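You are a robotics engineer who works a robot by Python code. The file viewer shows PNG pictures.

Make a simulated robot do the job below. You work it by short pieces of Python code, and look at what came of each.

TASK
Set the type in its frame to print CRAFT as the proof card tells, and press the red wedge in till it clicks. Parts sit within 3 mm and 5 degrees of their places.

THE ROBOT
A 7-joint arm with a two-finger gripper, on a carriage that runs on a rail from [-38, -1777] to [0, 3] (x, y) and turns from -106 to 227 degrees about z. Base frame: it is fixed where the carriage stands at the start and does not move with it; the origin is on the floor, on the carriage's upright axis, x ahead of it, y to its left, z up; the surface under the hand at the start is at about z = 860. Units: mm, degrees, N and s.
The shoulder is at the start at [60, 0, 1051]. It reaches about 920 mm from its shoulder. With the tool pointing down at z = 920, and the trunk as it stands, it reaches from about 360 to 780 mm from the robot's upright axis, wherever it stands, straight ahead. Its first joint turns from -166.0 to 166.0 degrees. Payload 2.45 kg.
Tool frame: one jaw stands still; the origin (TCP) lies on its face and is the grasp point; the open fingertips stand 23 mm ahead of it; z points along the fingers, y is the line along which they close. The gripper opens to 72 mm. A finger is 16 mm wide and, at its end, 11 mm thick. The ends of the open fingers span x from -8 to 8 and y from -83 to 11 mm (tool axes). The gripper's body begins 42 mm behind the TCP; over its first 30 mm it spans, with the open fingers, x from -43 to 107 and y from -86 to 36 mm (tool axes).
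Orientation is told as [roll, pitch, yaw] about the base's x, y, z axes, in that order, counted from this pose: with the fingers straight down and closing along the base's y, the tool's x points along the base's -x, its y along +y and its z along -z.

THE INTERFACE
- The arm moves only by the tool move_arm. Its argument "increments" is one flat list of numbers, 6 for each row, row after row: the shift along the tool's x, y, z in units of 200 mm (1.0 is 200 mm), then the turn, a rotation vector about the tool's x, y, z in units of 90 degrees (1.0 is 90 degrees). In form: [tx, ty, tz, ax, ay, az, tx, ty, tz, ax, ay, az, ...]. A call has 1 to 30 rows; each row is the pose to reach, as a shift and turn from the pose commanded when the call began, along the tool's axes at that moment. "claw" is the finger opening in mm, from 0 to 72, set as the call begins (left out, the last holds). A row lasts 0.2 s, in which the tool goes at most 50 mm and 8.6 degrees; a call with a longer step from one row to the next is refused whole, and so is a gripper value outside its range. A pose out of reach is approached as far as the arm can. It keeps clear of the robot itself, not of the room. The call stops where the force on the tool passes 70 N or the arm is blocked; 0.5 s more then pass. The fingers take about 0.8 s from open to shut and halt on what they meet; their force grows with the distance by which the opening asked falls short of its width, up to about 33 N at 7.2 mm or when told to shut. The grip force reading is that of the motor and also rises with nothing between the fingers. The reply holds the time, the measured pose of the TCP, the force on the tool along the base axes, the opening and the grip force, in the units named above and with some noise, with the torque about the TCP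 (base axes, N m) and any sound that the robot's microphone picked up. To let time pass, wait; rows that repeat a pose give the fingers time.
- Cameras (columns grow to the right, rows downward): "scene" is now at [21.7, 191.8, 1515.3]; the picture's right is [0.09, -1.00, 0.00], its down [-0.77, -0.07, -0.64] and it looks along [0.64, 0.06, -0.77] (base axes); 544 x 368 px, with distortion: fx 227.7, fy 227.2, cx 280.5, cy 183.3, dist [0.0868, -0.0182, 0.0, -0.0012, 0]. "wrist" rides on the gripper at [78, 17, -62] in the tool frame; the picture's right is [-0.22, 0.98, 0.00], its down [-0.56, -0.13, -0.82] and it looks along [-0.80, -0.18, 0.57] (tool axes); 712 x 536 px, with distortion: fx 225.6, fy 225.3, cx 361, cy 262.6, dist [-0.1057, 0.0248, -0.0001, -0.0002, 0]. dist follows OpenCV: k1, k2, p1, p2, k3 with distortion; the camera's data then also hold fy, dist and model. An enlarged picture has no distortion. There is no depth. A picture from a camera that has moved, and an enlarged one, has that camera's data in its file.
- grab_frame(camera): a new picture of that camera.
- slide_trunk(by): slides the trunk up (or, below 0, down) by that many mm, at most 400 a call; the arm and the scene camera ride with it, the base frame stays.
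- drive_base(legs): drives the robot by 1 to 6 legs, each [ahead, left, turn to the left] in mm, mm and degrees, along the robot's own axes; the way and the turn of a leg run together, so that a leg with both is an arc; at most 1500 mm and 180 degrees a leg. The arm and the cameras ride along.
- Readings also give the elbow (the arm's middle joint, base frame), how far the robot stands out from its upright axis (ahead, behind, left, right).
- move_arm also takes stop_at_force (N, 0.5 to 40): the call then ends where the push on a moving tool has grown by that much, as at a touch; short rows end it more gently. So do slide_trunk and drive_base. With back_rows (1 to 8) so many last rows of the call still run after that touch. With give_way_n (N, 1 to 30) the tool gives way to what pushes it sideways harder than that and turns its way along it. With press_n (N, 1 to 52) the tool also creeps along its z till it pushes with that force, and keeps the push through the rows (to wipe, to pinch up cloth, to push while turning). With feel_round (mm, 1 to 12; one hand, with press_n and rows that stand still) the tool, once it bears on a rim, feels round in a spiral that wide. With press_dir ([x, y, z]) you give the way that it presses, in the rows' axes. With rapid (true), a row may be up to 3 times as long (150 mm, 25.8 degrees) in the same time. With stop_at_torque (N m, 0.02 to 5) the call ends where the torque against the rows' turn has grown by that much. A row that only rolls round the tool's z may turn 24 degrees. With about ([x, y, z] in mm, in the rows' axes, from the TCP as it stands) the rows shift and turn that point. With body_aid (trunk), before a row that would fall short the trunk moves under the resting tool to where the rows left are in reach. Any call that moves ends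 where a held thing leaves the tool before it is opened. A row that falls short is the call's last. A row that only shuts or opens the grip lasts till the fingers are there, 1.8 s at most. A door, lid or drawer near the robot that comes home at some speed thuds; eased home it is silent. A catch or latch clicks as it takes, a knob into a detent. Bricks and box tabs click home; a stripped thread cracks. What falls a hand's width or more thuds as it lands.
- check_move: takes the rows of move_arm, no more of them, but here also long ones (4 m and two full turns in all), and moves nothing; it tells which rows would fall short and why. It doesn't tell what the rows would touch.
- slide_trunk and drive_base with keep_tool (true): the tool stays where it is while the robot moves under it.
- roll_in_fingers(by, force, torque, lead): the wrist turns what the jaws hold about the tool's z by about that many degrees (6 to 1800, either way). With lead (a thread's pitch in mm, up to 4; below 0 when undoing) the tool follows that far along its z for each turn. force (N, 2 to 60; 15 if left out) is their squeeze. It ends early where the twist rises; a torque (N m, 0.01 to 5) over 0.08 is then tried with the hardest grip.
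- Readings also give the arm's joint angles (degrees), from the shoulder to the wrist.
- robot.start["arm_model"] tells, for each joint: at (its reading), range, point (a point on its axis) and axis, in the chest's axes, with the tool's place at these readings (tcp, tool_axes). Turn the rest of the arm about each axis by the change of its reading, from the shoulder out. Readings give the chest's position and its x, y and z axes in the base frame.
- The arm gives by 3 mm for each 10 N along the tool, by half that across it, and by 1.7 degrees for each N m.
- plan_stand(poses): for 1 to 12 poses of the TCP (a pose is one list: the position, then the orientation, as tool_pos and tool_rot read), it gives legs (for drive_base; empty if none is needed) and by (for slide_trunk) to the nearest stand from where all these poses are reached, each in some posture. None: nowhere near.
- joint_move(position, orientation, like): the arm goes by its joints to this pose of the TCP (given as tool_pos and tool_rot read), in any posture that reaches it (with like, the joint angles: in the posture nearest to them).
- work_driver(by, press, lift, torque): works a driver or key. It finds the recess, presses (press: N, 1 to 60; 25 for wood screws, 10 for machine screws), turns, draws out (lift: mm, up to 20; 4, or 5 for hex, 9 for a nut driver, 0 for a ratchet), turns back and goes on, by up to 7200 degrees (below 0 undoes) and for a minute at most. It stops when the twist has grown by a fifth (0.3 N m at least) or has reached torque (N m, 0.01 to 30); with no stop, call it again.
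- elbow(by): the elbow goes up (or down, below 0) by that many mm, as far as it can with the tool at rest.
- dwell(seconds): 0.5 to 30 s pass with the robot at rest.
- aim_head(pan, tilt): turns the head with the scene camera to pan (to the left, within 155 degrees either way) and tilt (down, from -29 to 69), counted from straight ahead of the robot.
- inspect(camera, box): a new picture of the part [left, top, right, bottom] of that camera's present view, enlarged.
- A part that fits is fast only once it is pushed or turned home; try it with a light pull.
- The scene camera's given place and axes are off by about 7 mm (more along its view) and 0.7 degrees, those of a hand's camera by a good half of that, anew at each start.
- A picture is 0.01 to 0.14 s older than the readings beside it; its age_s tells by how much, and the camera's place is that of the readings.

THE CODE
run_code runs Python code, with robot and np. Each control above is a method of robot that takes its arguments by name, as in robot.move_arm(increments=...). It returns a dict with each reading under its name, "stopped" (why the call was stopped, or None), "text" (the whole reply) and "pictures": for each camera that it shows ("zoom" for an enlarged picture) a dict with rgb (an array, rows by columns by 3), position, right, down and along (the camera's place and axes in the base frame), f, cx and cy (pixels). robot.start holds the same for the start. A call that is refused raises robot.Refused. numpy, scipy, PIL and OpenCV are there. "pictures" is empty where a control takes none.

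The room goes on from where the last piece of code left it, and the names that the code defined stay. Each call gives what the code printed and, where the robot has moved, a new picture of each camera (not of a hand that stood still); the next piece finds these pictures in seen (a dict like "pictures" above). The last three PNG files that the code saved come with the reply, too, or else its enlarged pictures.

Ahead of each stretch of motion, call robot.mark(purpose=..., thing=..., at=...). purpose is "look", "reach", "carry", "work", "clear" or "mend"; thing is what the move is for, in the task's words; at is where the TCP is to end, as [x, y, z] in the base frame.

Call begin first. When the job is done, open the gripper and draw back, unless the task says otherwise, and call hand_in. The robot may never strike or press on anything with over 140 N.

Request:
begin()

```text
The code runs in /workdir/runs/start0.
clock: 0.0
tool_pos: [450.0, 27.0, 1159.2]
tool_rot: [0.1, 0.0, 0.0]
force: [0.0, -0.1, -0.2]
ft_torque: [0.04, -0.01, -0.01]
finger_gap: 72.2
grip_force: 0.1
joint angles: [-30.6, 7.3, -29.5, 109.7, -17.2, 75.5, -21.7]
elbow: [143.0, 26.6, 1449.5]
trunk travel left (down, up): [-534.0, 56.0]
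robot x, y, heading: [1.1, 1.7, 0.2]
stands out: [508.0, 228.0, 229.0, 1989.0]
chest position: [-0.4, -0.4, 1051.0]
chest axes: [[1.0, 0.0, 0.0], [0.0, 1.0, 0.0], [0.0, 0.0, 1.0]]
head pan, tilt: [5.1, 50.2]
at 0 s; pictures: scene, wrist
```

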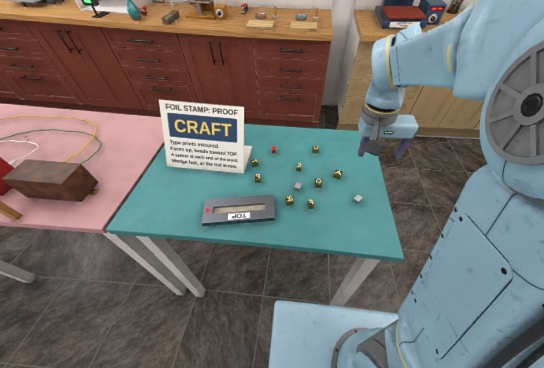

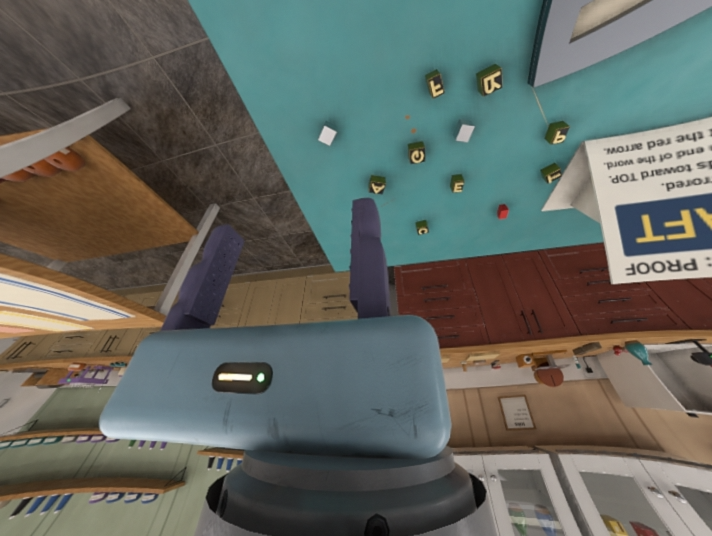

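```python
from PIL import Image
import cv2
print({k:(v if k not in('pictures',) else None) for k,v in robot.start.items()})
for c,p in robot.start['pictures'].items():
    print(c,{k:v for k,v in p.items() if k!='rgb'})
def insp(cam,box,name):
    r=robot.inspect(camera=cam,box=box)
    p=r['pictures']['zoom']
    Image.fromarray(p['rgb']).save(name+'.png')
    return p
z1=insp('scene',[150,90,270,180],'card')
z2=insp('scene',[190,175,290,245],'frame')
z3=insp('scene',[240,130,380,225],'type')
print({k:v for k,v in z3.items() if k!='rgb'},z3['rgb'].shape)
```

```text
{'stopped': None, 'text': 'clock: 0.0\ntool_pos: [450.0, 27.0, 1159.2]\ntool_rot: [0.1, 0.0, 0.0]\nforce: [0.0, -0.1, -0.2]\nft_torque: [0.04, -0.01, -0.01]\nfinger_gap: 72.2\ngrip_force: 0.1\njoint angles: [-30.6, 7.3, -29.5, 109.7, -17.2, 75.5, -21.7]\nelbow: [143.0, 26.6, 1449.5]\ntrunk travel left (down, up): [-534.0, 56.0]\nrobot x, y, heading: [1.1, 1.7, 0.2]\nstands out: [508.0, 228.0, 229.0, 1989.0]\nchest position: [-0.4, -0.4, 1051.0]\nchest axes: [[1.0, 0.0, 0.0], [0.0, 1.0, 0.0], [0.0, 0.0, 1.0]]\nhead pan, tilt: [5.1, 50.2]', 'clock': 0.0, 'tool_pos': [450.0, 27.0, 1159.2], 'tool_rot': [0.1, 0.0, 0.0], 'force': [0.0, -0.1, -0.2], 'ft_torque': [0.04, -0.01, -0.01], 'finger_gap': 72.2, 'grip_force': 0.1, 'joint angles': [-30.6, 7.3, -29.5, 109.7, -17.2, 75.5, -21.7], 'elbow': [143.0, 26.6, 1449.5], 'trunk travel left (down, up)': [-534.0, 56.0], 'robot x, y, heading': [1.1, 1.7, 0.2], 'stands out': [508.0, 228.0, 229.0, 1989.0], 'chest position': [-0.4, -0.4, 1051.0], 'chest axes': [[1.0, 0.0, 0.0], [0.0, 1.0, 0.0], [0.0, 0.0, 1.0]], 'head pan, tilt': [5.1, 50.2], 'pictures': None, 'arm_model': {'at': [-30.62, 7.27, -29.54, 109.67, -17.17, 75.52, -21.65], 'range': [[-164.0, 164.0], [-84.0, 118.0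], [-147.0, 147.0], [2.0, 147.0], [-164.0, 164.0], [-164.0, 164.0], [-172.0, 172.0]], 'point': [[60.0, 0.0, -168.4], [60.0, 0.0, 0.0], [73.3, 7.9, 120.8], [142.2, 26.8, 398.4], [252.2, 28.5, 387.4], [450.4, 26.9, 291.0], [450.4, 26.9, 221.0]], 'axis': [[0.0, 0.0, -1.0], [-0.5094, 0.8605, 0.0], [0.1088, 0.0644, 0.992], [-0.0223, 0.9978, -0.0624], [0.8992, -0.0073, -0.4374], [0.3196, 0.805, -0.4998], [0.0003, 0.0004, -1.0]], 'slides': [False, False, False, False, False, False, False], 'tcp': [450.5, 27.0, 109.4], 'tool_axes': [[-1.0, -0.0001, -0.0003], [-0.0001, 1.0, 0.0004], [0.0003, 0.0004, -1.0]]}}
scene {'position': array([  21.7,  191.8, 1515.3]), 'right': array([ 0.0888, -0.9961,  0.    ]), 'down': array([-0.7654, -0.0682, -0.64  ]), 'along': array([ 0.6374,  0.0568, -0.7684]), 'f': 227.7, 'cx': 280.5, 'cy': 183.3, 'fy': 227.2, 'dist': array([ 0.0868, -0.0182,  0.    , -0.0012,  0.    ]), 'model': 'radial', 'age_s': 0.04}
wrist {'position': array([ 373.7,   43.5, 1222.1]), 'right': array([2.169e-01, 9.762e-01, 7.000e-04]), 'down': array([ 0.5595, -0.1249,  0.8194]), 'along': array([ 0.7999, -0.1773, -0.5732]), 'f': 225.6, 'cx': 361.0, 'cy': 262.6, 'fy': 225.3, 'dist': array([-1.057e-01,  2.480e-02, -1.000e-04, -2.000e-04,  0.000e+00]), 'model': 'radial', 'age_s': 0.05}
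{'position': array([  21.7,  191.8, 1515.3]), 'right': array([ 0.0888, -0.9961,  0.    ]), 'down': array([-0.7654, -0.0682, -0.64  ]), 'along': array([ 0.6374,  0.0568, -0.7684]), 'f': 891.7, 'cx': 158.9, 'cy': 208.0, 'age_s': 0.04} (371, 544, 3)
at 0 s; pictures: card.png, frame.png, type.png
```

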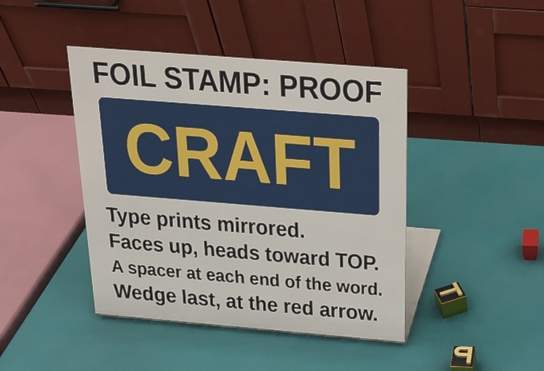

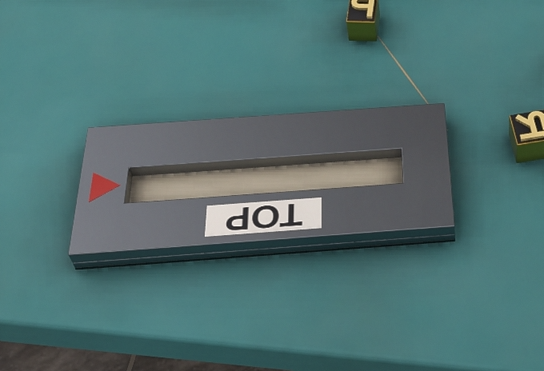

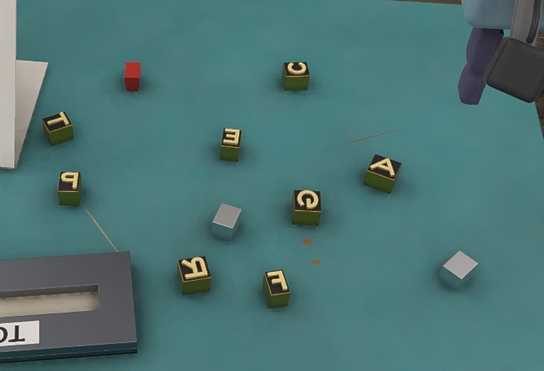

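```python
def proj(p,X):
    X=np.atleast_2d(np.array(X,float))-p['position']
    x=X@p['right']/(X@p['along']); y=X@p['down']/(X@p['along'])
    if 'dist' in p:
        k1,k2,p1,p2,k3=p['dist']; r2=x*x+y*y; s=1+k1*r2+k2*r2**2+k3*r2**3
        x,y=x*s+2*p1*x*y+p2*(r2+2*x*x), y*s+p1*(r2+2*y*y)+2*p2*x*y
    return np.stack([p['f']*x+p['cx'],p.get('fy',p['f'])*y+p['cy']],1)
def ray(p,uv):
    uv=np.atleast_2d(np.array(uv,float))
    K=np.array([[p['f'],0,p['cx']],[0,p.get('fy',p['f']),p['cy']],[0,0,1]])
    if 'dist' in p:
        xy=cv2.undistortPointsIter(uv[:,None,:],K,np.array(p['dist']),None,None,(3,100,1e-9))[:,0,:]
    else: xy=(uv-[p['cx'],p['cy']])/p['f']
    d=xy[:,:1]*p['right']+xy[:,1:]*p['down']+p['along']
    return d/np.linalg.norm(d,axis=1,keepdims=True)
def onz(p,uv,z):
    d=ray(p,uv); t=(z-p['position'][2])/d[:,2]
    return p['position']+d*t[:,None]
px=dict(W=(133,69),C=(296,68),T=(57,122),E=(232,137),A=(385,166),P=(69,181),G=(307,200),S1=(228,215),R=(194,268),F=(276,282),S2=(460,264))
S0=robot.start['pictures']['scene'];W0=robot.start['pictures']['wrist']
pos={k:onz(z3,v,880)[0] for k,v in px.items()}
for k in pos: print(k,pos[k].round(1),proj(W0,pos[k]).round(1))
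def zoom(cam,P,X,half,asp=None):
    u,v=proj(P,X)[0]
    H,W=P['rgb'].shape[:2]
    hv=half*H/W
    return robot.inspect(camera=cam,box=[int(u-half),int(v-hv),int(u+half),int(v+hv)])['pictures']['zoom']
ZS={k:zoom('scene',S0,pos[k],20) for k in pos}
ZW={k:zoom('wrist',W0,pos[k],32) for k in pos}
def sheet(ims,name,cols=4,w=400):
    ims=[cv2.resize(i,(w,int(w*i.shape[0]/i.shape[1])),interpolation=cv2.INTER_CUBIC) for i in ims]
    h=max(i.shape[0] for i in ims)
    rows=(len(ims)+cols-1)//cols
    o=np.zeros((rows*h,cols*w,3),np.uint8)
    for n,i in enumerate(ims): o[n//cols*h:n//cols*h+i.shape[0],n%cols*w:n%cols*w+w]=i
    Image.fromarray(o).save(name+'.png')
sheet([ZS[k]['rgb'] for k in pos],'zs');sheet([ZW[k]['rgb'] for k in pos],'zw')
print(ZS['W']['rgb'].shape,ZS['W']['f'],ZW['W']['rgb'].shape,ZW['W']['f'])
```

```text
W [738.2 283.4 880. ] [[511.5 211.5]]
C [755.3 110.3 880. ] [[428.3 228.4]]
T [652.  351.1 880. ] [[564.  170.8]]
E [646.5 174.6 880. ] [[465.  182.5]]
A [620.6  26.1 880. ] [[381.4 184.2]]
P [574.4 326.9 880. ] [[572.  128.5]]
G [570.7 101.8 880. ] [[424.1 150.1]]
S1 [546.  174.6 880. ] [[473.5 126.3]]
R [483.1 202.  880. ] [[502.9  72.6]]
F [474.5 130.2 880. ] [[445.4  76.3]]
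S2 [508.3 -31.2 880. ] [[330.9 128.8]]
(371, 544, 3) 3105.4 (539, 712, 3) 2139.0
at 0 s; pictures: zs.png, zw.png
```

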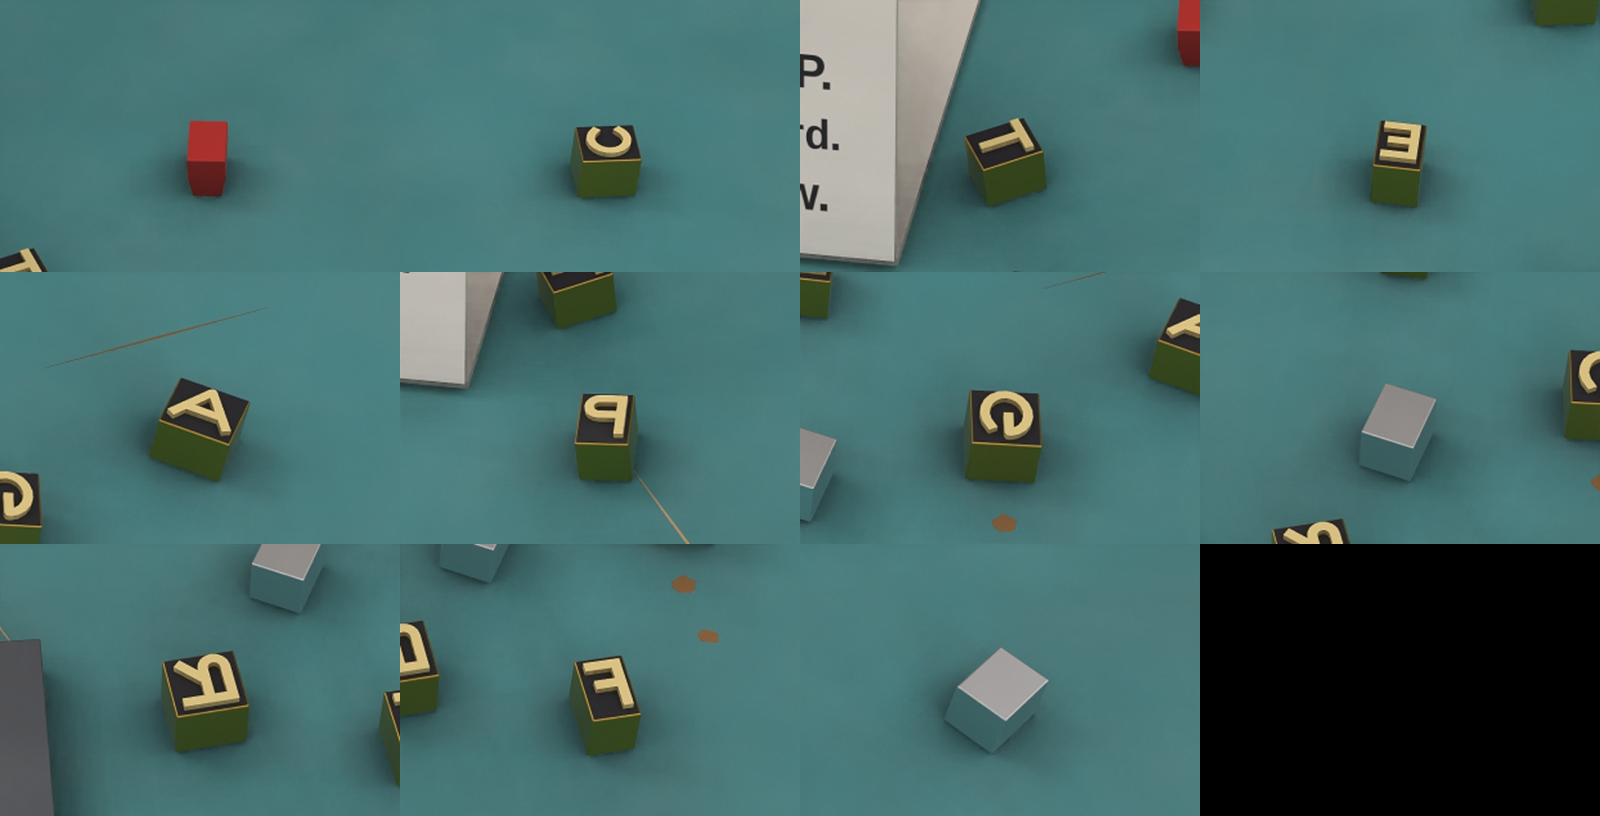

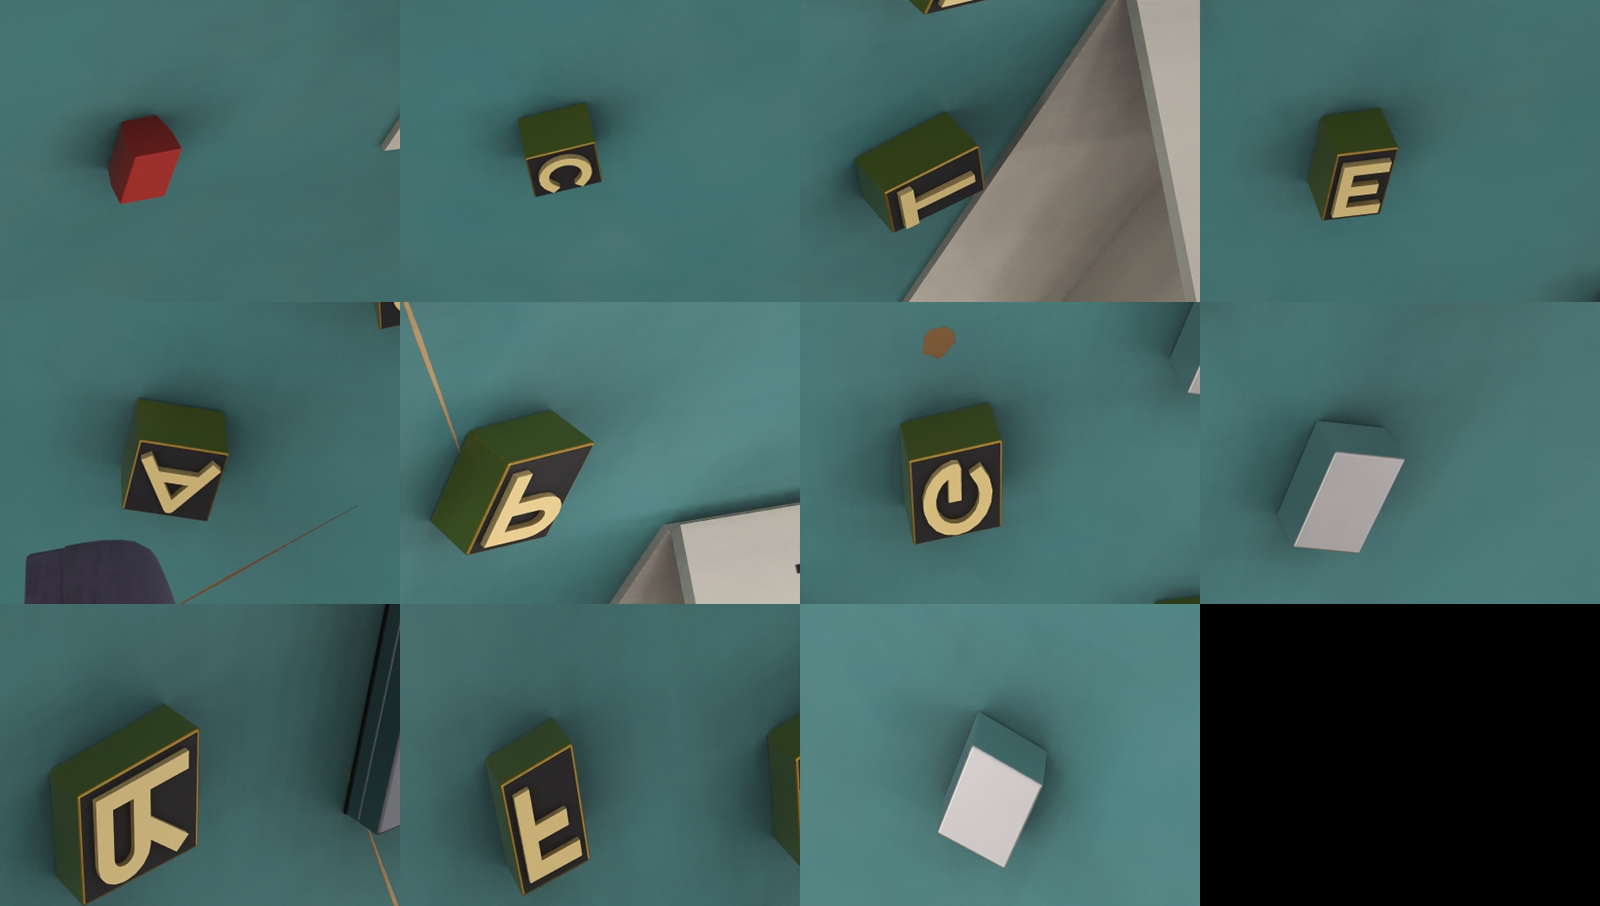

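```python
F1=insp('scene',[198,190,246,230],'f1')
F2=insp('scene',[236,188,284,228],'f2')
F3=insp('wrist',[520,0,660,100],'f3')
for p in (F1,F2,F3): print(p['f'],p['cx'],p['cy'],p['rgb'].shape,p['along'],p['position'])
```

```text
2119.0 810.5 -61.7 (371, 544, 3) [ 0.6374  0.0568 -0.7684] [  21.7  191.8 1515.3]
2115.0 461.8 -43.7 (371, 544, 3) [ 0.6374  0.0568 -0.7684] [  21.7  191.8 1515.3]
1020.0 -793.0 1343.8 (539, 712, 3) [ 0.7999 -0.1773 -0.5732] [ 373.7   43.5 1222.1]
at 0 s; pictures: f1.png, f2.png, f3.png
```

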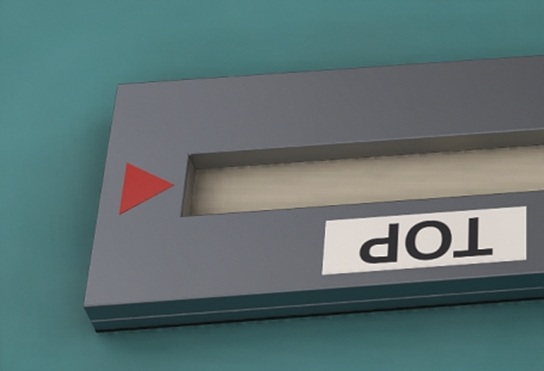

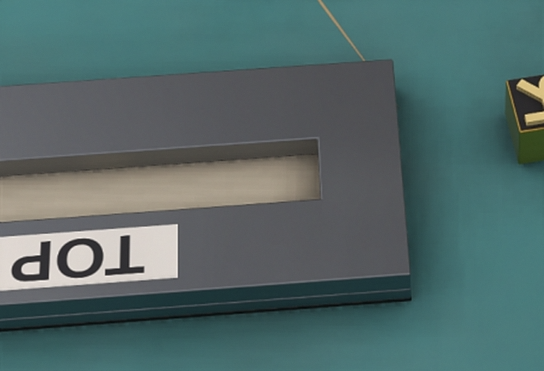

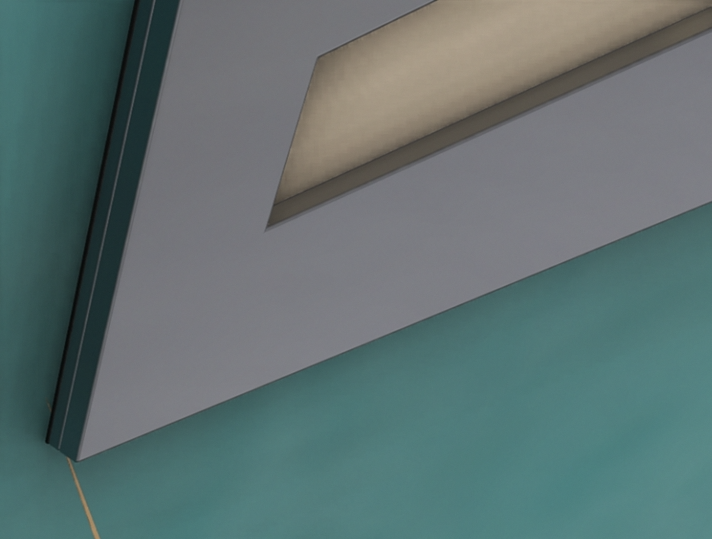

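```python
from scipy.optimize import least_squares
from scipy.spatial.transform import Rotation as Rot
from scipy import ndimage as ndi
keys=list(pos)
cs=dict(W=[(190,122),(228,122),(227,161),(188,161),(193,195),(222,195)],
C=[(575,126),(634,125),(640,159),(581,161),(579,198),(637,196)],
T=[(966,135),(1027,118),(1044,149),(981,168),(987,206),(1046,187)],
E=[(1379,121),(1426,123),(1422,170),(1373,168),(1371,204),(1417,207)],
A=[(181,378),(249,402),(229,445),(160,420),(151,456),(218,481)],
P=[(582,394),(634,395),(632,446),(576,444),(581,479),(633,481)],
G=[(970,390),(1039,393),(1041,448),(969,445),(965,480),(1034,484)],
S1=[(1386,384),(1436,399),(1413,448),(1361,432),(1360,465),(1410,481)],
R=[(162,659),(233,651),(248,706),(175,717),(177,751),(247,741)],
F=[(574,662),(622,656),(640,714),(589,721),(587,756),(636,748)],
S2=[(1001,648),(1048,681),(1005,720),(958,686),(945,720),(992,752)])
cw=dict(W=[(165,195),(121,203),(135,157),(181,148),(157,115),(123,122)],
C=[(601,181),(535,197),(526,158),(595,142),(586,101),(518,118)],
T=[(984,189),(893,232),(885,193),(978,146),(946,112),(855,158)],
E=[(1380,213),(1323,220),(1338,155),(1397,148),(1381,108),(1322,115)],
A=[(207,521),(123,508),(140,440),(228,454),(225,412),(138,398)],
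P=[(541,535),(467,554),(510,464),(594,442),(551,409),(468,432)],
G=[(1001,526),(914,544),(910,460),(1001,441),(990,403),(901,423)],
S1=[(1359,552),(1294,546),(1335,452),(1404,459),(1383,427),(1317,420)],
R=[(197,846),(85,906),(79,797),(198,730),(165,704),(50,771)],
F=[(589,858),(524,894),(502,786),(571,745),(553,717),(486,758)],
S2=[(1004,867),(938,832),(973,746),(1042,785),(1047,751),(979,711)])
obs=[]
for n,k in enumerate(keys):
    a=(np.array(cs[k],float)-[n%4*400,n//4*272])*1.36
    b=(np.array(cw[k],float)-[n%4*400,n//4*302])*1.78
    obs+= [('scene',ZS[k],k,a),('wrist',ZW[k],k,b)]
def corr(p,c):
    R=np.stack([p['right'],p['down'],p['along']],1)
    u,_,vt=np.linalg.svd(R);R=u@vt
    q=dict(p); q['position']=p['position']+R@c[:3]
    R2=R@Rot.from_rotvec(np.radians(c[3:6])).as_matrix()
    q['right'],q['down'],q['along']=R2.T
    return q
def rect(x,y,a,lx,ly,z):
    c,s=np.cos(np.radians(a)),np.sin(np.radians(a))
    L=np.array([[1,1],[1,-1],[-1,-1],[-1,1]])*[lx/2,ly/2]
    return np.c_[L@np.array([[c,s],[-s,c]])+[x,y],np.full(4,z)]
fobs=[('scene',F1,'o',0,(118,84)),('scene',F1,'o',3,(84,306)),('scene',F1,'s',0,(188,154)),('scene',F1,'s',3,(181,217)),
('scene',F2,'o',1,(393,59)),('scene',F2,'o',2,(410,274)),('scene',F2,'s',1,(319,137)),('scene',F2,'s',2,(321,199)),
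('wrist',F3,'o',1,(78,461)),('wrist',F3,'s',1,(265,231)),('wrist',F3,'s',2,(318,57)),
('wrist',F3,'b',1,(46,441)),('scene',F2,'b',2,(412,300)),('scene',F1,'b',3,(97,333))]
def unpack(v): return v[:6],v[6:12],v[12],{k:v[13+6*i:19+6*i] for i,k in enumerate(keys)},v[79:]
def res(v):
    c1,c2,zt,B,fr=unpack(v); r=[c1/[5,5,8,.5,.5,.5],c2/[3,3,4,.3,.3,.3],[(zt-860)/5]]
    for cam,p,k,uv in obs:
        q=corr(p,c1 if cam=='scene' else c2); b=B[k]
        X=np.r_[rect(*b[:5],zt+b[5]),rect(*b[:5],zt)[[3,2]]]
        e=(proj(q,X)-uv)/1.5
        if k=='W': e[4:]*=.15
        r.append(e.ravel())
    for cam,p,t,i,uv in fobs:
        q=corr(p,c1 if cam=='scene' else c2)
        X={'o':rect(*fr[:5],zt+fr[5]),'b':rect(*fr[:5],zt),'s':rect(fr[6],fr[7],fr[2],fr[8],fr[9],zt+fr[5])}[t][i]
        r.append((proj(q,X)[0]-uv)/1.2)
    return np.concatenate(r)
v0=np.r_[np.zeros(12),860,np.concatenate([[*pos[k][:2],0,20,20,20] for k in keys]),450,350,0,90,200,15,450,350,25,150]
s=least_squares(res,v0)
np.set_printoptions(precision=2,suppress=True,linewidth=150)
c1,c2,zt,B,fr=unpack(s.x)
print(np.sqrt(np.mean(s.fun**2)),c1,c2,zt,fr)
for k in B: print(k,B[k])
print(np.sqrt(np.diag(np.linalg.inv(s.jac.T@s.jac)))[:25])
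```

```text
0.818540492697817 [ 6.43 -1.6   3.57  0.48  0.05  0.12] [ 1.98  0.64 -3.9  -0.56 -0.05  0.05] 855.1023295691291 [445.65 361.97   9.97  95.48 233.51  18.1  445.8  362.08  27.57 174.43]
W [757.14 277.96   4.3   25.03  15.76  20.05]
C [773.   101.64   7.42  22.89  25.31  20.86]
T [670.03 346.31  29.22  20.35  25.28  20.95]
E [662.4  168.49  -3.27  25.3   18.13  20.8 ]
A [635.33  18.26 -22.84  24.93  27.16  20.7 ]
P [589.66 321.48   2.74  25.09  19.57  20.62]
G [585.12  94.17   0.39  26.02  25.2   20.18]
S1 [561.3  168.81 -17.66  24.91  19.62  19.41]
R [496.34 195.68  16.15  24.22  24.99  21.05]
F [487.59 122.6   14.96  24.7   16.58  21.09]
S2 [522.25 -40.31 -42.5   24.92  19.52  19.48]
[3.18 2.72 5.9  0.13 0.18 0.2  2.65 2.57 3.29 0.13 0.21 0.17 4.25 6.03 4.06 0.61 0.49 0.3  0.64 6.15 3.42 0.51 0.49 0.35 0.4 ]
at 0 s; pictures: none, as the robot has not moved
```

```python
def zoomc(cam,P,X,half,c):
    u,v=proj(corr(P,c),X)[0]
    H,W=P['rgb'].shape[:2]
    hv=half*H/W
    return robot.inspect(camera=cam,box=[round(u-half),round(v-hv),round(u+half),round(v+hv)])['pictures']['zoom']
sl=rect(fr[6],fr[7],fr[2],fr[8],fr[9],zt+fr[5])
a=zoomc('scene',S0,[*B['W'][:2],zt+10],10,c1);b=zoomc('wrist',W0,[*B['W'][:2],zt+10],14,c2)
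c=zoomc('scene',S0,(sl[0]+sl[3])/2,10,c1);d=zoomc('scene',S0,(sl[1]+sl[2])/2,10,c1)
sheet([x['rgb'] for x in (a,b,c,d)],'det',2,700)
print([x['f'] for x in (a,b,c,d)])
DET=(a,b,c,d)
```

```text
[3785.0, 2620.8, 3785.0, 3785.0]
at 0 s; pictures: det.png
```

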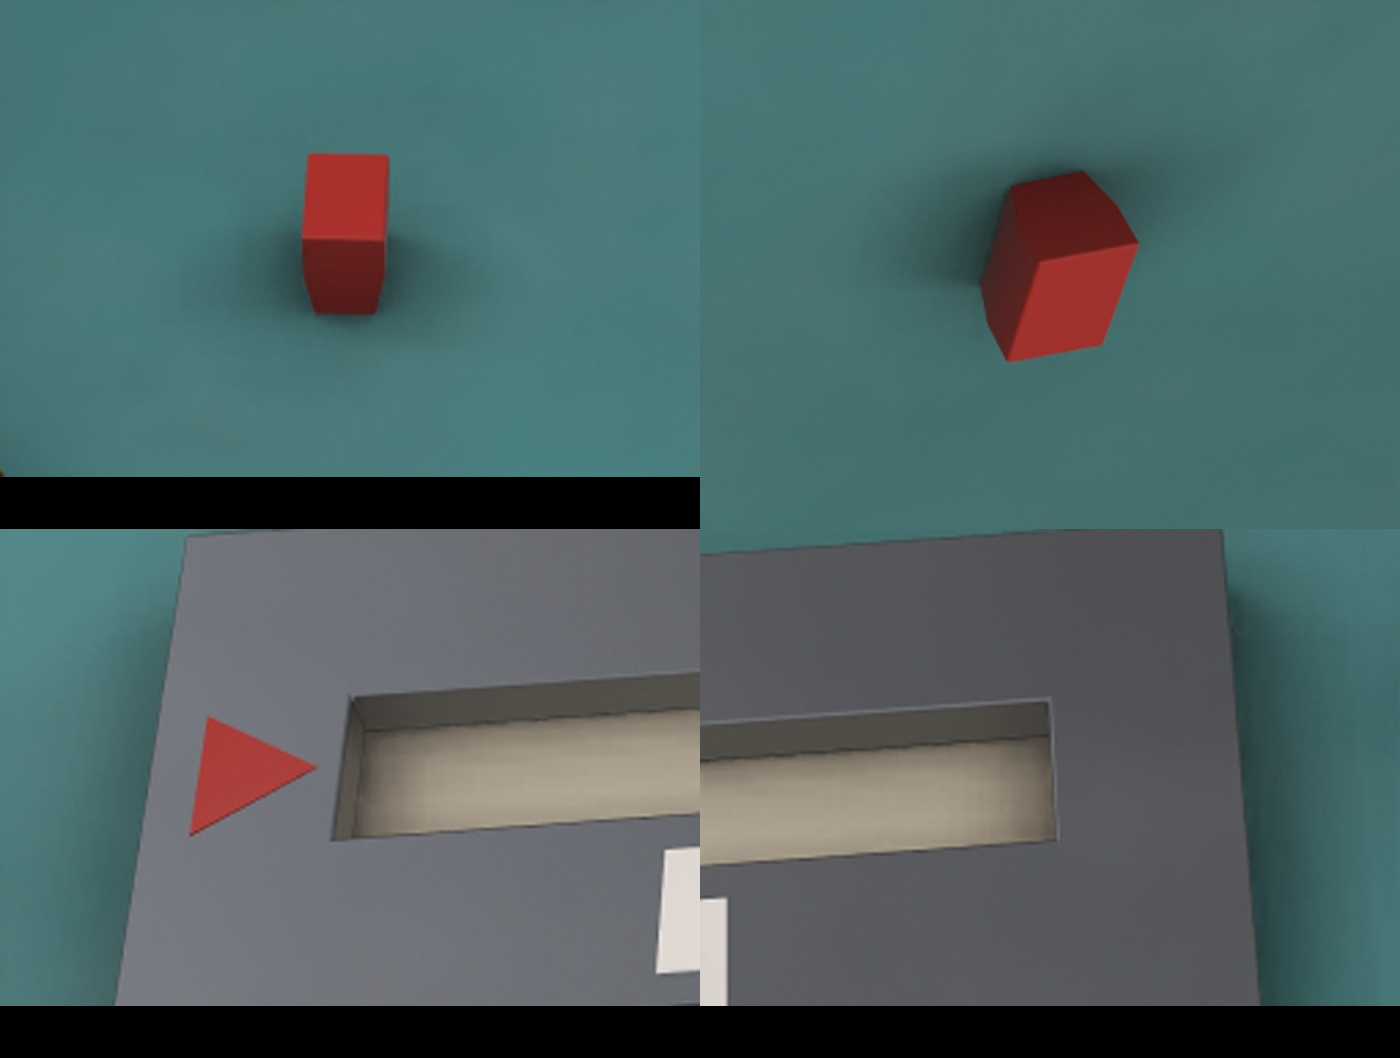

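```python
def tri(ps,uvs):
    A=np.zeros((3,3));b=np.zeros(3)
    for p,uv in zip(ps,uvs):
        d=ray(p,uv)[0];M=np.eye(3)-np.outer(d,d);A+=M;b+=M@p['position']
    X=np.linalg.solve(A,b)
    return X,[np.linalg.norm(np.cross(X-p['position'],ray(p,uv)[0])) for p,uv in zip(ps,uvs)]
zc=insp('wrist',[520,125,712,295],'cardw')
q1=corr(z1,c1);q2=corr(W0,c2)
print(tri([q1,q2],[(408,70),(610,283)]),tri([q1,q2],[(405,341),(585,140)]),tri([q1,q2],[(440,229),(542,210)]),onz(q1,(95,315),zt))
R0=np.diag([-1.,1,-1])
def Rof(rpy): return Rot.from_euler('xyz',rpy,degrees=True).as_matrix()@R0
def rpyof(R): return Rot.from_matrix(R@R0.T).as_euler('xyz',degrees=True)
cmd=[np.array([450.,27,1159.2]),Rof([0,0,0])]
def row(p,R,base=None):
    p0,Rb=base or cmd
    return list(Rb.T@(np.array(p)-p0)/200)+list(Rot.from_matrix(Rb.T@R).as_rotvec(degrees=True)/90)
gy=dict(S1=-107.7,S2=-132.5,T=29.2,F=105,A=67.2,R=16,C=7.4,W=-85.7)
for k in gy:
    r=robot.check_move(increments=row([*B[k][:2],890],Rof([0,0,gy[k]])))
    print(k,r['text'])
for y in (290,440):
  for yaw in (-80,100):
    print(y,yaw,robot.check_move(increments=row([450,y,895],Rof([0,0,yaw])))['text'])
```

```text
(array([ 742.03,  377.46, 1067.55]), [np.float64(0.3225681503141773), np.float64(0.32256815031426056)]) (array([615.18, 381.06, 861.74]), [np.float64(1.1844065295586044), np.float64(1.1844065295585469)]) (array([779.13, 376.17, 858.62]), [np.float64(1.2076233101395675), np.float64(1.2076233101394203)]) [[630.82 689.63 855.1 ]]
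S1 every row is in reach
S2 every row is in reach
T every row is in reach
F every row is in reach
A every row is in reach
R every row is in reach
C every row is in reach
W would fall short: row 1 (row 1: the arm is stretched; short by 21.0 mm and 4.0 degrees; no clear posture reaches the last pose from here; it does with the tool turned by [23.0, -20.0, 0.0] degrees about the base axes; with body_aid the robot looks for a place from which the rows are in reach)
290 -80 every row is in reach
290 100 every row is in reach
440 -80 every row is in reach
440 100 every row is in reach
at 0 s; pictures: scene, wrist, cardw.png
```

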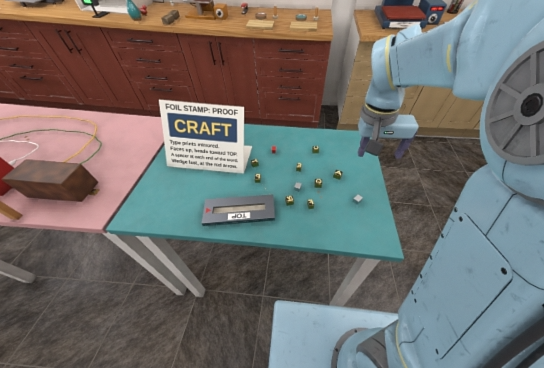

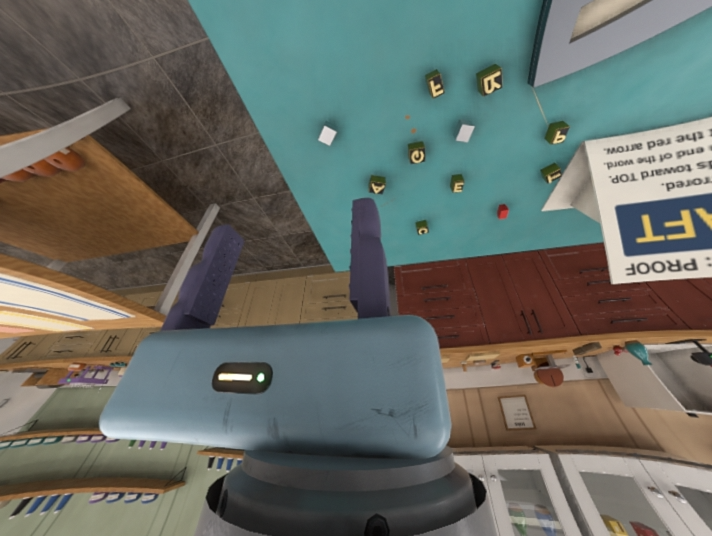

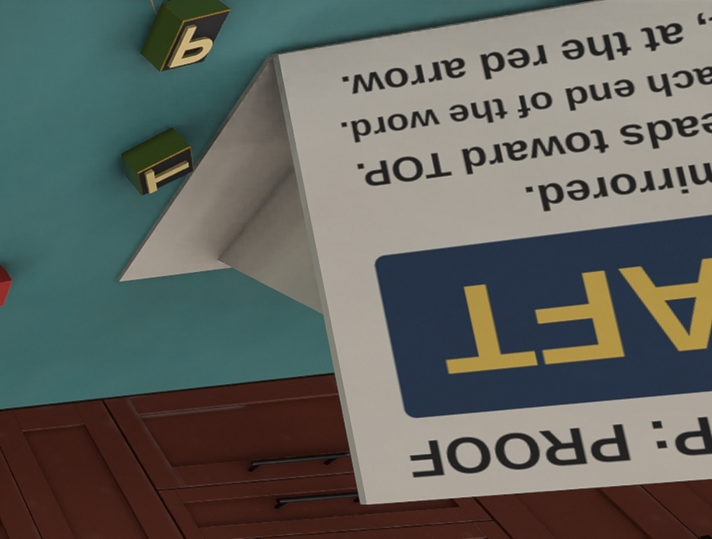

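```python
g1=insp('scene',[325,75,450,165],'g1')
g2=insp('wrist',[300,185,440,330],'g2')
def toolpt(r,p): return np.array(r['tool_pos'])+np.atleast_2d(p)@Rof(r['tool_rot']).T
pts=toolpt(robot.start,[[8,0,23],[8,11,23],[-8,0,23],[-8,11,23],[8,0,0],[8,0,-42]])
print(proj(g2,pts),proj(corr(g2,c2),pts))
Rt=Rof(robot.start['tool_rot'])
print(Rt.T@(W0['position']-robot.start['tool_pos']),Rt.T@W0['right'],Rt.T@W0['down'],Rt.T@W0['along'])
for i in range(4):
    r=robot.grab_frame(camera='wrist');print(r.keys(),r['pictures']['wrist']['position'],r['pictures']['wrist']['along']*100,r.get('tool_pos'))
```

```text
[[311.84  58.23]
 [395.37  43.33]
 [336.64 144.07]
 [411.48 132.22]
 [310.23 190.36]
 [305.69 560.8 ]] [[297.97  53.06]
 [378.46  38.59]
 [323.6  136.18]
 [395.96 124.6 ]
 [294.64 180.87]
 [285.53 530.57]]
[ 76.3   16.61 -62.87] [-0.22  0.98  0.  ] [-0.56 -0.12 -0.82] [-0.8  -0.18  0.57]
dict_keys(['stopped', 'text', 'taken', 'pictures']) [ 373.7   43.5 1222.1] [ 79.99 -17.73 -57.32] None
dict_keys(['stopped', 'text', 'taken', 'pictures']) [ 373.7   43.5 1222.1] [ 79.99 -17.73 -57.32] None
dict_keys(['stopped', 'text', 'taken', 'pictures']) [ 373.7   43.5 1222.1] [ 79.99 -17.73 -57.32] None
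dict_keys(['stopped', 'text', 'taken', 'pictures']) [ 373.7   43.5 1222.1] [ 79.99 -17.73 -57.32] None
at 0 s; pictures: g1.png, g2.png
```

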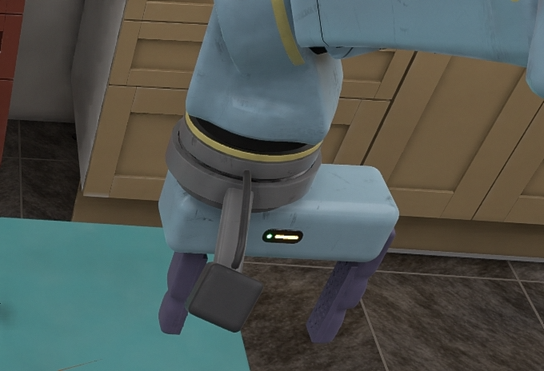

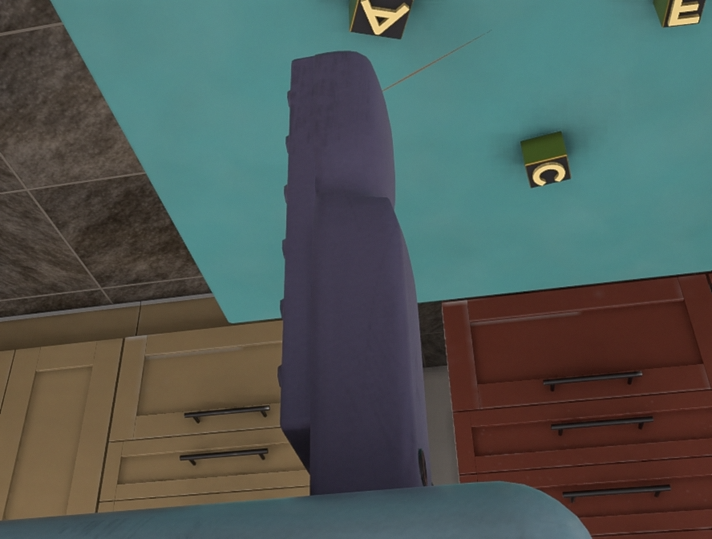

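```python
from scipy.spatial.transform import Slerp
cmd=[np.array([450.,27,1160]),Rof([0,0,0])]
LOG=[]
def Rt_(yaw,lean=0,leanx=0):
    # lean>0: the body leans toward the tool's +x (camera side); leanx>0: toward the tool's +y
    return Rof([0,0,yaw])@Rot.from_euler('y',-lean,degrees=True).as_matrix()@Rot.from_euler('x',leanx,degrees=True).as_matrix()
def plan(wps,step=38,astep=8.0,blend=25,minrows=2):
    P=[cmd[0]]+[np.array(w[0],float) for w in wps]; Rs=[cmd[1]]+[w[1] for w in wps]
    RR=Rot.from_matrix(np.array(Rs))
    L=[max(np.linalg.norm(P[i+1]-P[i])/step,np.degrees((RR[i].inv()*RR[i+1]).magnitude())/astep,1e-3) for i in range(len(wps))]
    S=np.r_[0,np.cumsum(L)]; sl=Slerp(S,RR); P=np.array(P)
    n=minrows
    while True:
        w=np.minimum(1,np.minimum((np.arange(n)+1)*.45,(n-np.arange(n))*.36))
        if w.sum()>=S[-1]: break
        n+=1
    ss=np.clip(np.cumsum(w)/w.sum()*S[-1],0,S[-1]); out=[]
    for s_ in ss:
        h=min(blend/step,s_,S[-1]-s_); t=np.clip(np.linspace(s_-h,s_+h,9),0,S[-1])
        out.append((np.array([np.interp(t,S,P[:,j]).mean() for j in range(3)]),sl(t).mean().as_matrix()))
    return out
def show(r):
    print('t',r['clock'],'pos',r['tool_pos'],'rot',r['tool_rot'],'F',r['force'],'T',r['ft_torque'],'gap',r['finger_gap'],r['grip_force'],'stop',r['stopped'],'| cmd',cmd[0],rpyof(cmd[1]),'q',r['joint angles'])
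    ex=[l for l in r['text'].split('\n') if l.split(':')[0] not in robot.start]
    if ex: print('   ',ex)
def run(poses,**kw):
    global last
    inc=[float(x) for p,R in poses for x in row(p,R)]
    r=robot.move_arm(increments=inc,**kw)
    if r['stopped']: cmd[0],cmd[1]=np.array(r['tool_pos']),Rof(r['tool_rot'])
    else: cmd[0],cmd[1]=np.array(poses[-1][0],float),poses[-1][1]
    LOG.append((dict(r,pictures=None),cmd[0].copy(),cmd[1].copy())); last=r; show(r); return r
def chk(poses): return robot.check_move(increments=[float(x) for p,R in poses for x in row(p,R)])['text']
R=Rt_(47.5)
p=np.r_[B['S2'][:2],945]+R[:,1]*18
ps=plan([(p+[0,0,40],R),(p,R)])
print(len(ps),chk(ps))
robot.mark(purpose='reach',thing='spacer',at=[*map(float,p[:2]),890])
r=run(ps,claw=40)
```

```text
9 every row is in reach
t 2.2 pos [510.3, -29.0, 945.0] rot [0.1, -0.3, 47.2] F [-1.1, -0.8, 0.2] T [0.02, 0.02, 0.0] gap 39.9 0.1 stop None | cmd [508.98 -28.15 945.  ] [ 0.   0.  47.5] q [-7.2, 31.9, -14.3, 116.0, 4.1, 39.1, -74.3]
    ["joints allow a turn about the tool's z of: [360.0, -150.0]"]
at 2 s; pictures: scene, wrist
```

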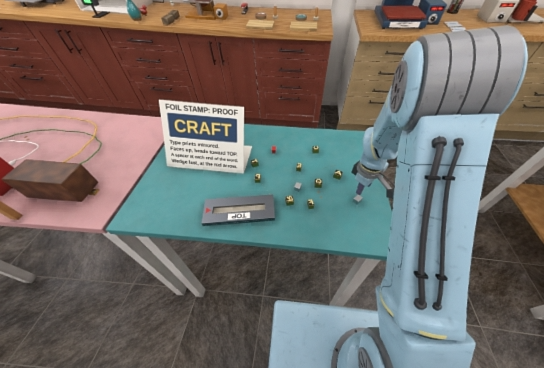

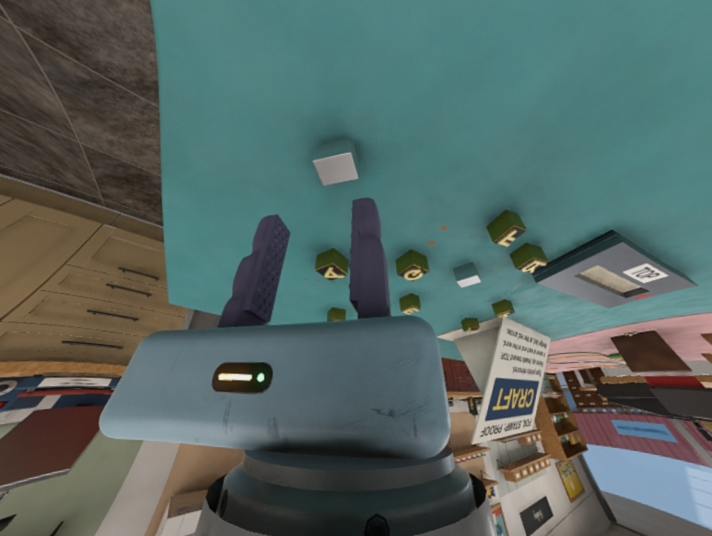

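```python
def box8(k):
    if k=='O': return np.r_[rect(*fr[:5],zt+fr[5]),rect(*fr[:5],zt)]
    if k=='L': return np.r_[rect(fr[6],fr[7],fr[2],fr[8],fr[9],zt+fr[5]),rect(fr[6],fr[7],fr[2],fr[8],fr[9],zt+fr[5]-10)]
    b=B[k]; return np.r_[rect(*b[:5],zt+b[5]),rect(*b[:5],zt)]
def zoomX(cam,P,X,m=1.5,minh=20):
    uv=proj(corr(P,c1 if cam=='scene' else c2),X); H,W=P['rgb'].shape[:2]
    c=(uv.max(0)+uv.min(0))/2; e=(uv.max(0)-uv.min(0))/2*m
    h=min(max(e[0],e[1]*W/H,minh),W/2-1); hv=h*H/W
    c=np.clip(c,[h,hv],[W-h,H-hv])
    return robot.inspect(camera=cam,box=[round(c[0]-h),round(c[1]-hv),round(c[0]+h),round(c[1]+hv)])['pictures']['zoom']
ED=[(0,1),(1,2),(2,3),(3,0),(4,5),(5,6),(6,7),(7,4),(0,4),(1,5),(2,6),(3,7)]
def over(q,Xs,lab=True):
    im=q['rgb'].copy()
    for X in Xs:
        uv=proj(q,X)
        for i,u in enumerate(uv):
            if np.abs(u).max()>5000: continue
            cv2.drawMarker(im,tuple(int(round(x)) for x in u),(255,0,255),cv2.MARKER_CROSS,9,1)
            if lab: cv2.putText(im,str(i),(int(u[0])+5,int(u[1])-5),0,.5,(255,255,255),1)
    return im
W1=seen['wrist'];r1=last
Rt=Rof(r1['tool_rot']);print(Rt.T@(W1['position']-r1['tool_pos']),Rt.T@W1['along']*100,seen['scene']['position'],r1['chest position'])
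Z1={k:zoomX('wrist',W1,box8(k)) for k in ['S2','A','G','F','S1','L']}
sheet([over(corr(Z1[k],c2),[box8(k)]) for k in Z1],'z1',3,712)
```

```text
[ 77.97  15.92 -62.38] [-79.96 -17.6   57.42] [  21.9  191.7 1515.3] [-0.3, -0.4, 1051.0]
at 2 s; pictures: none, as the robot has not moved
```

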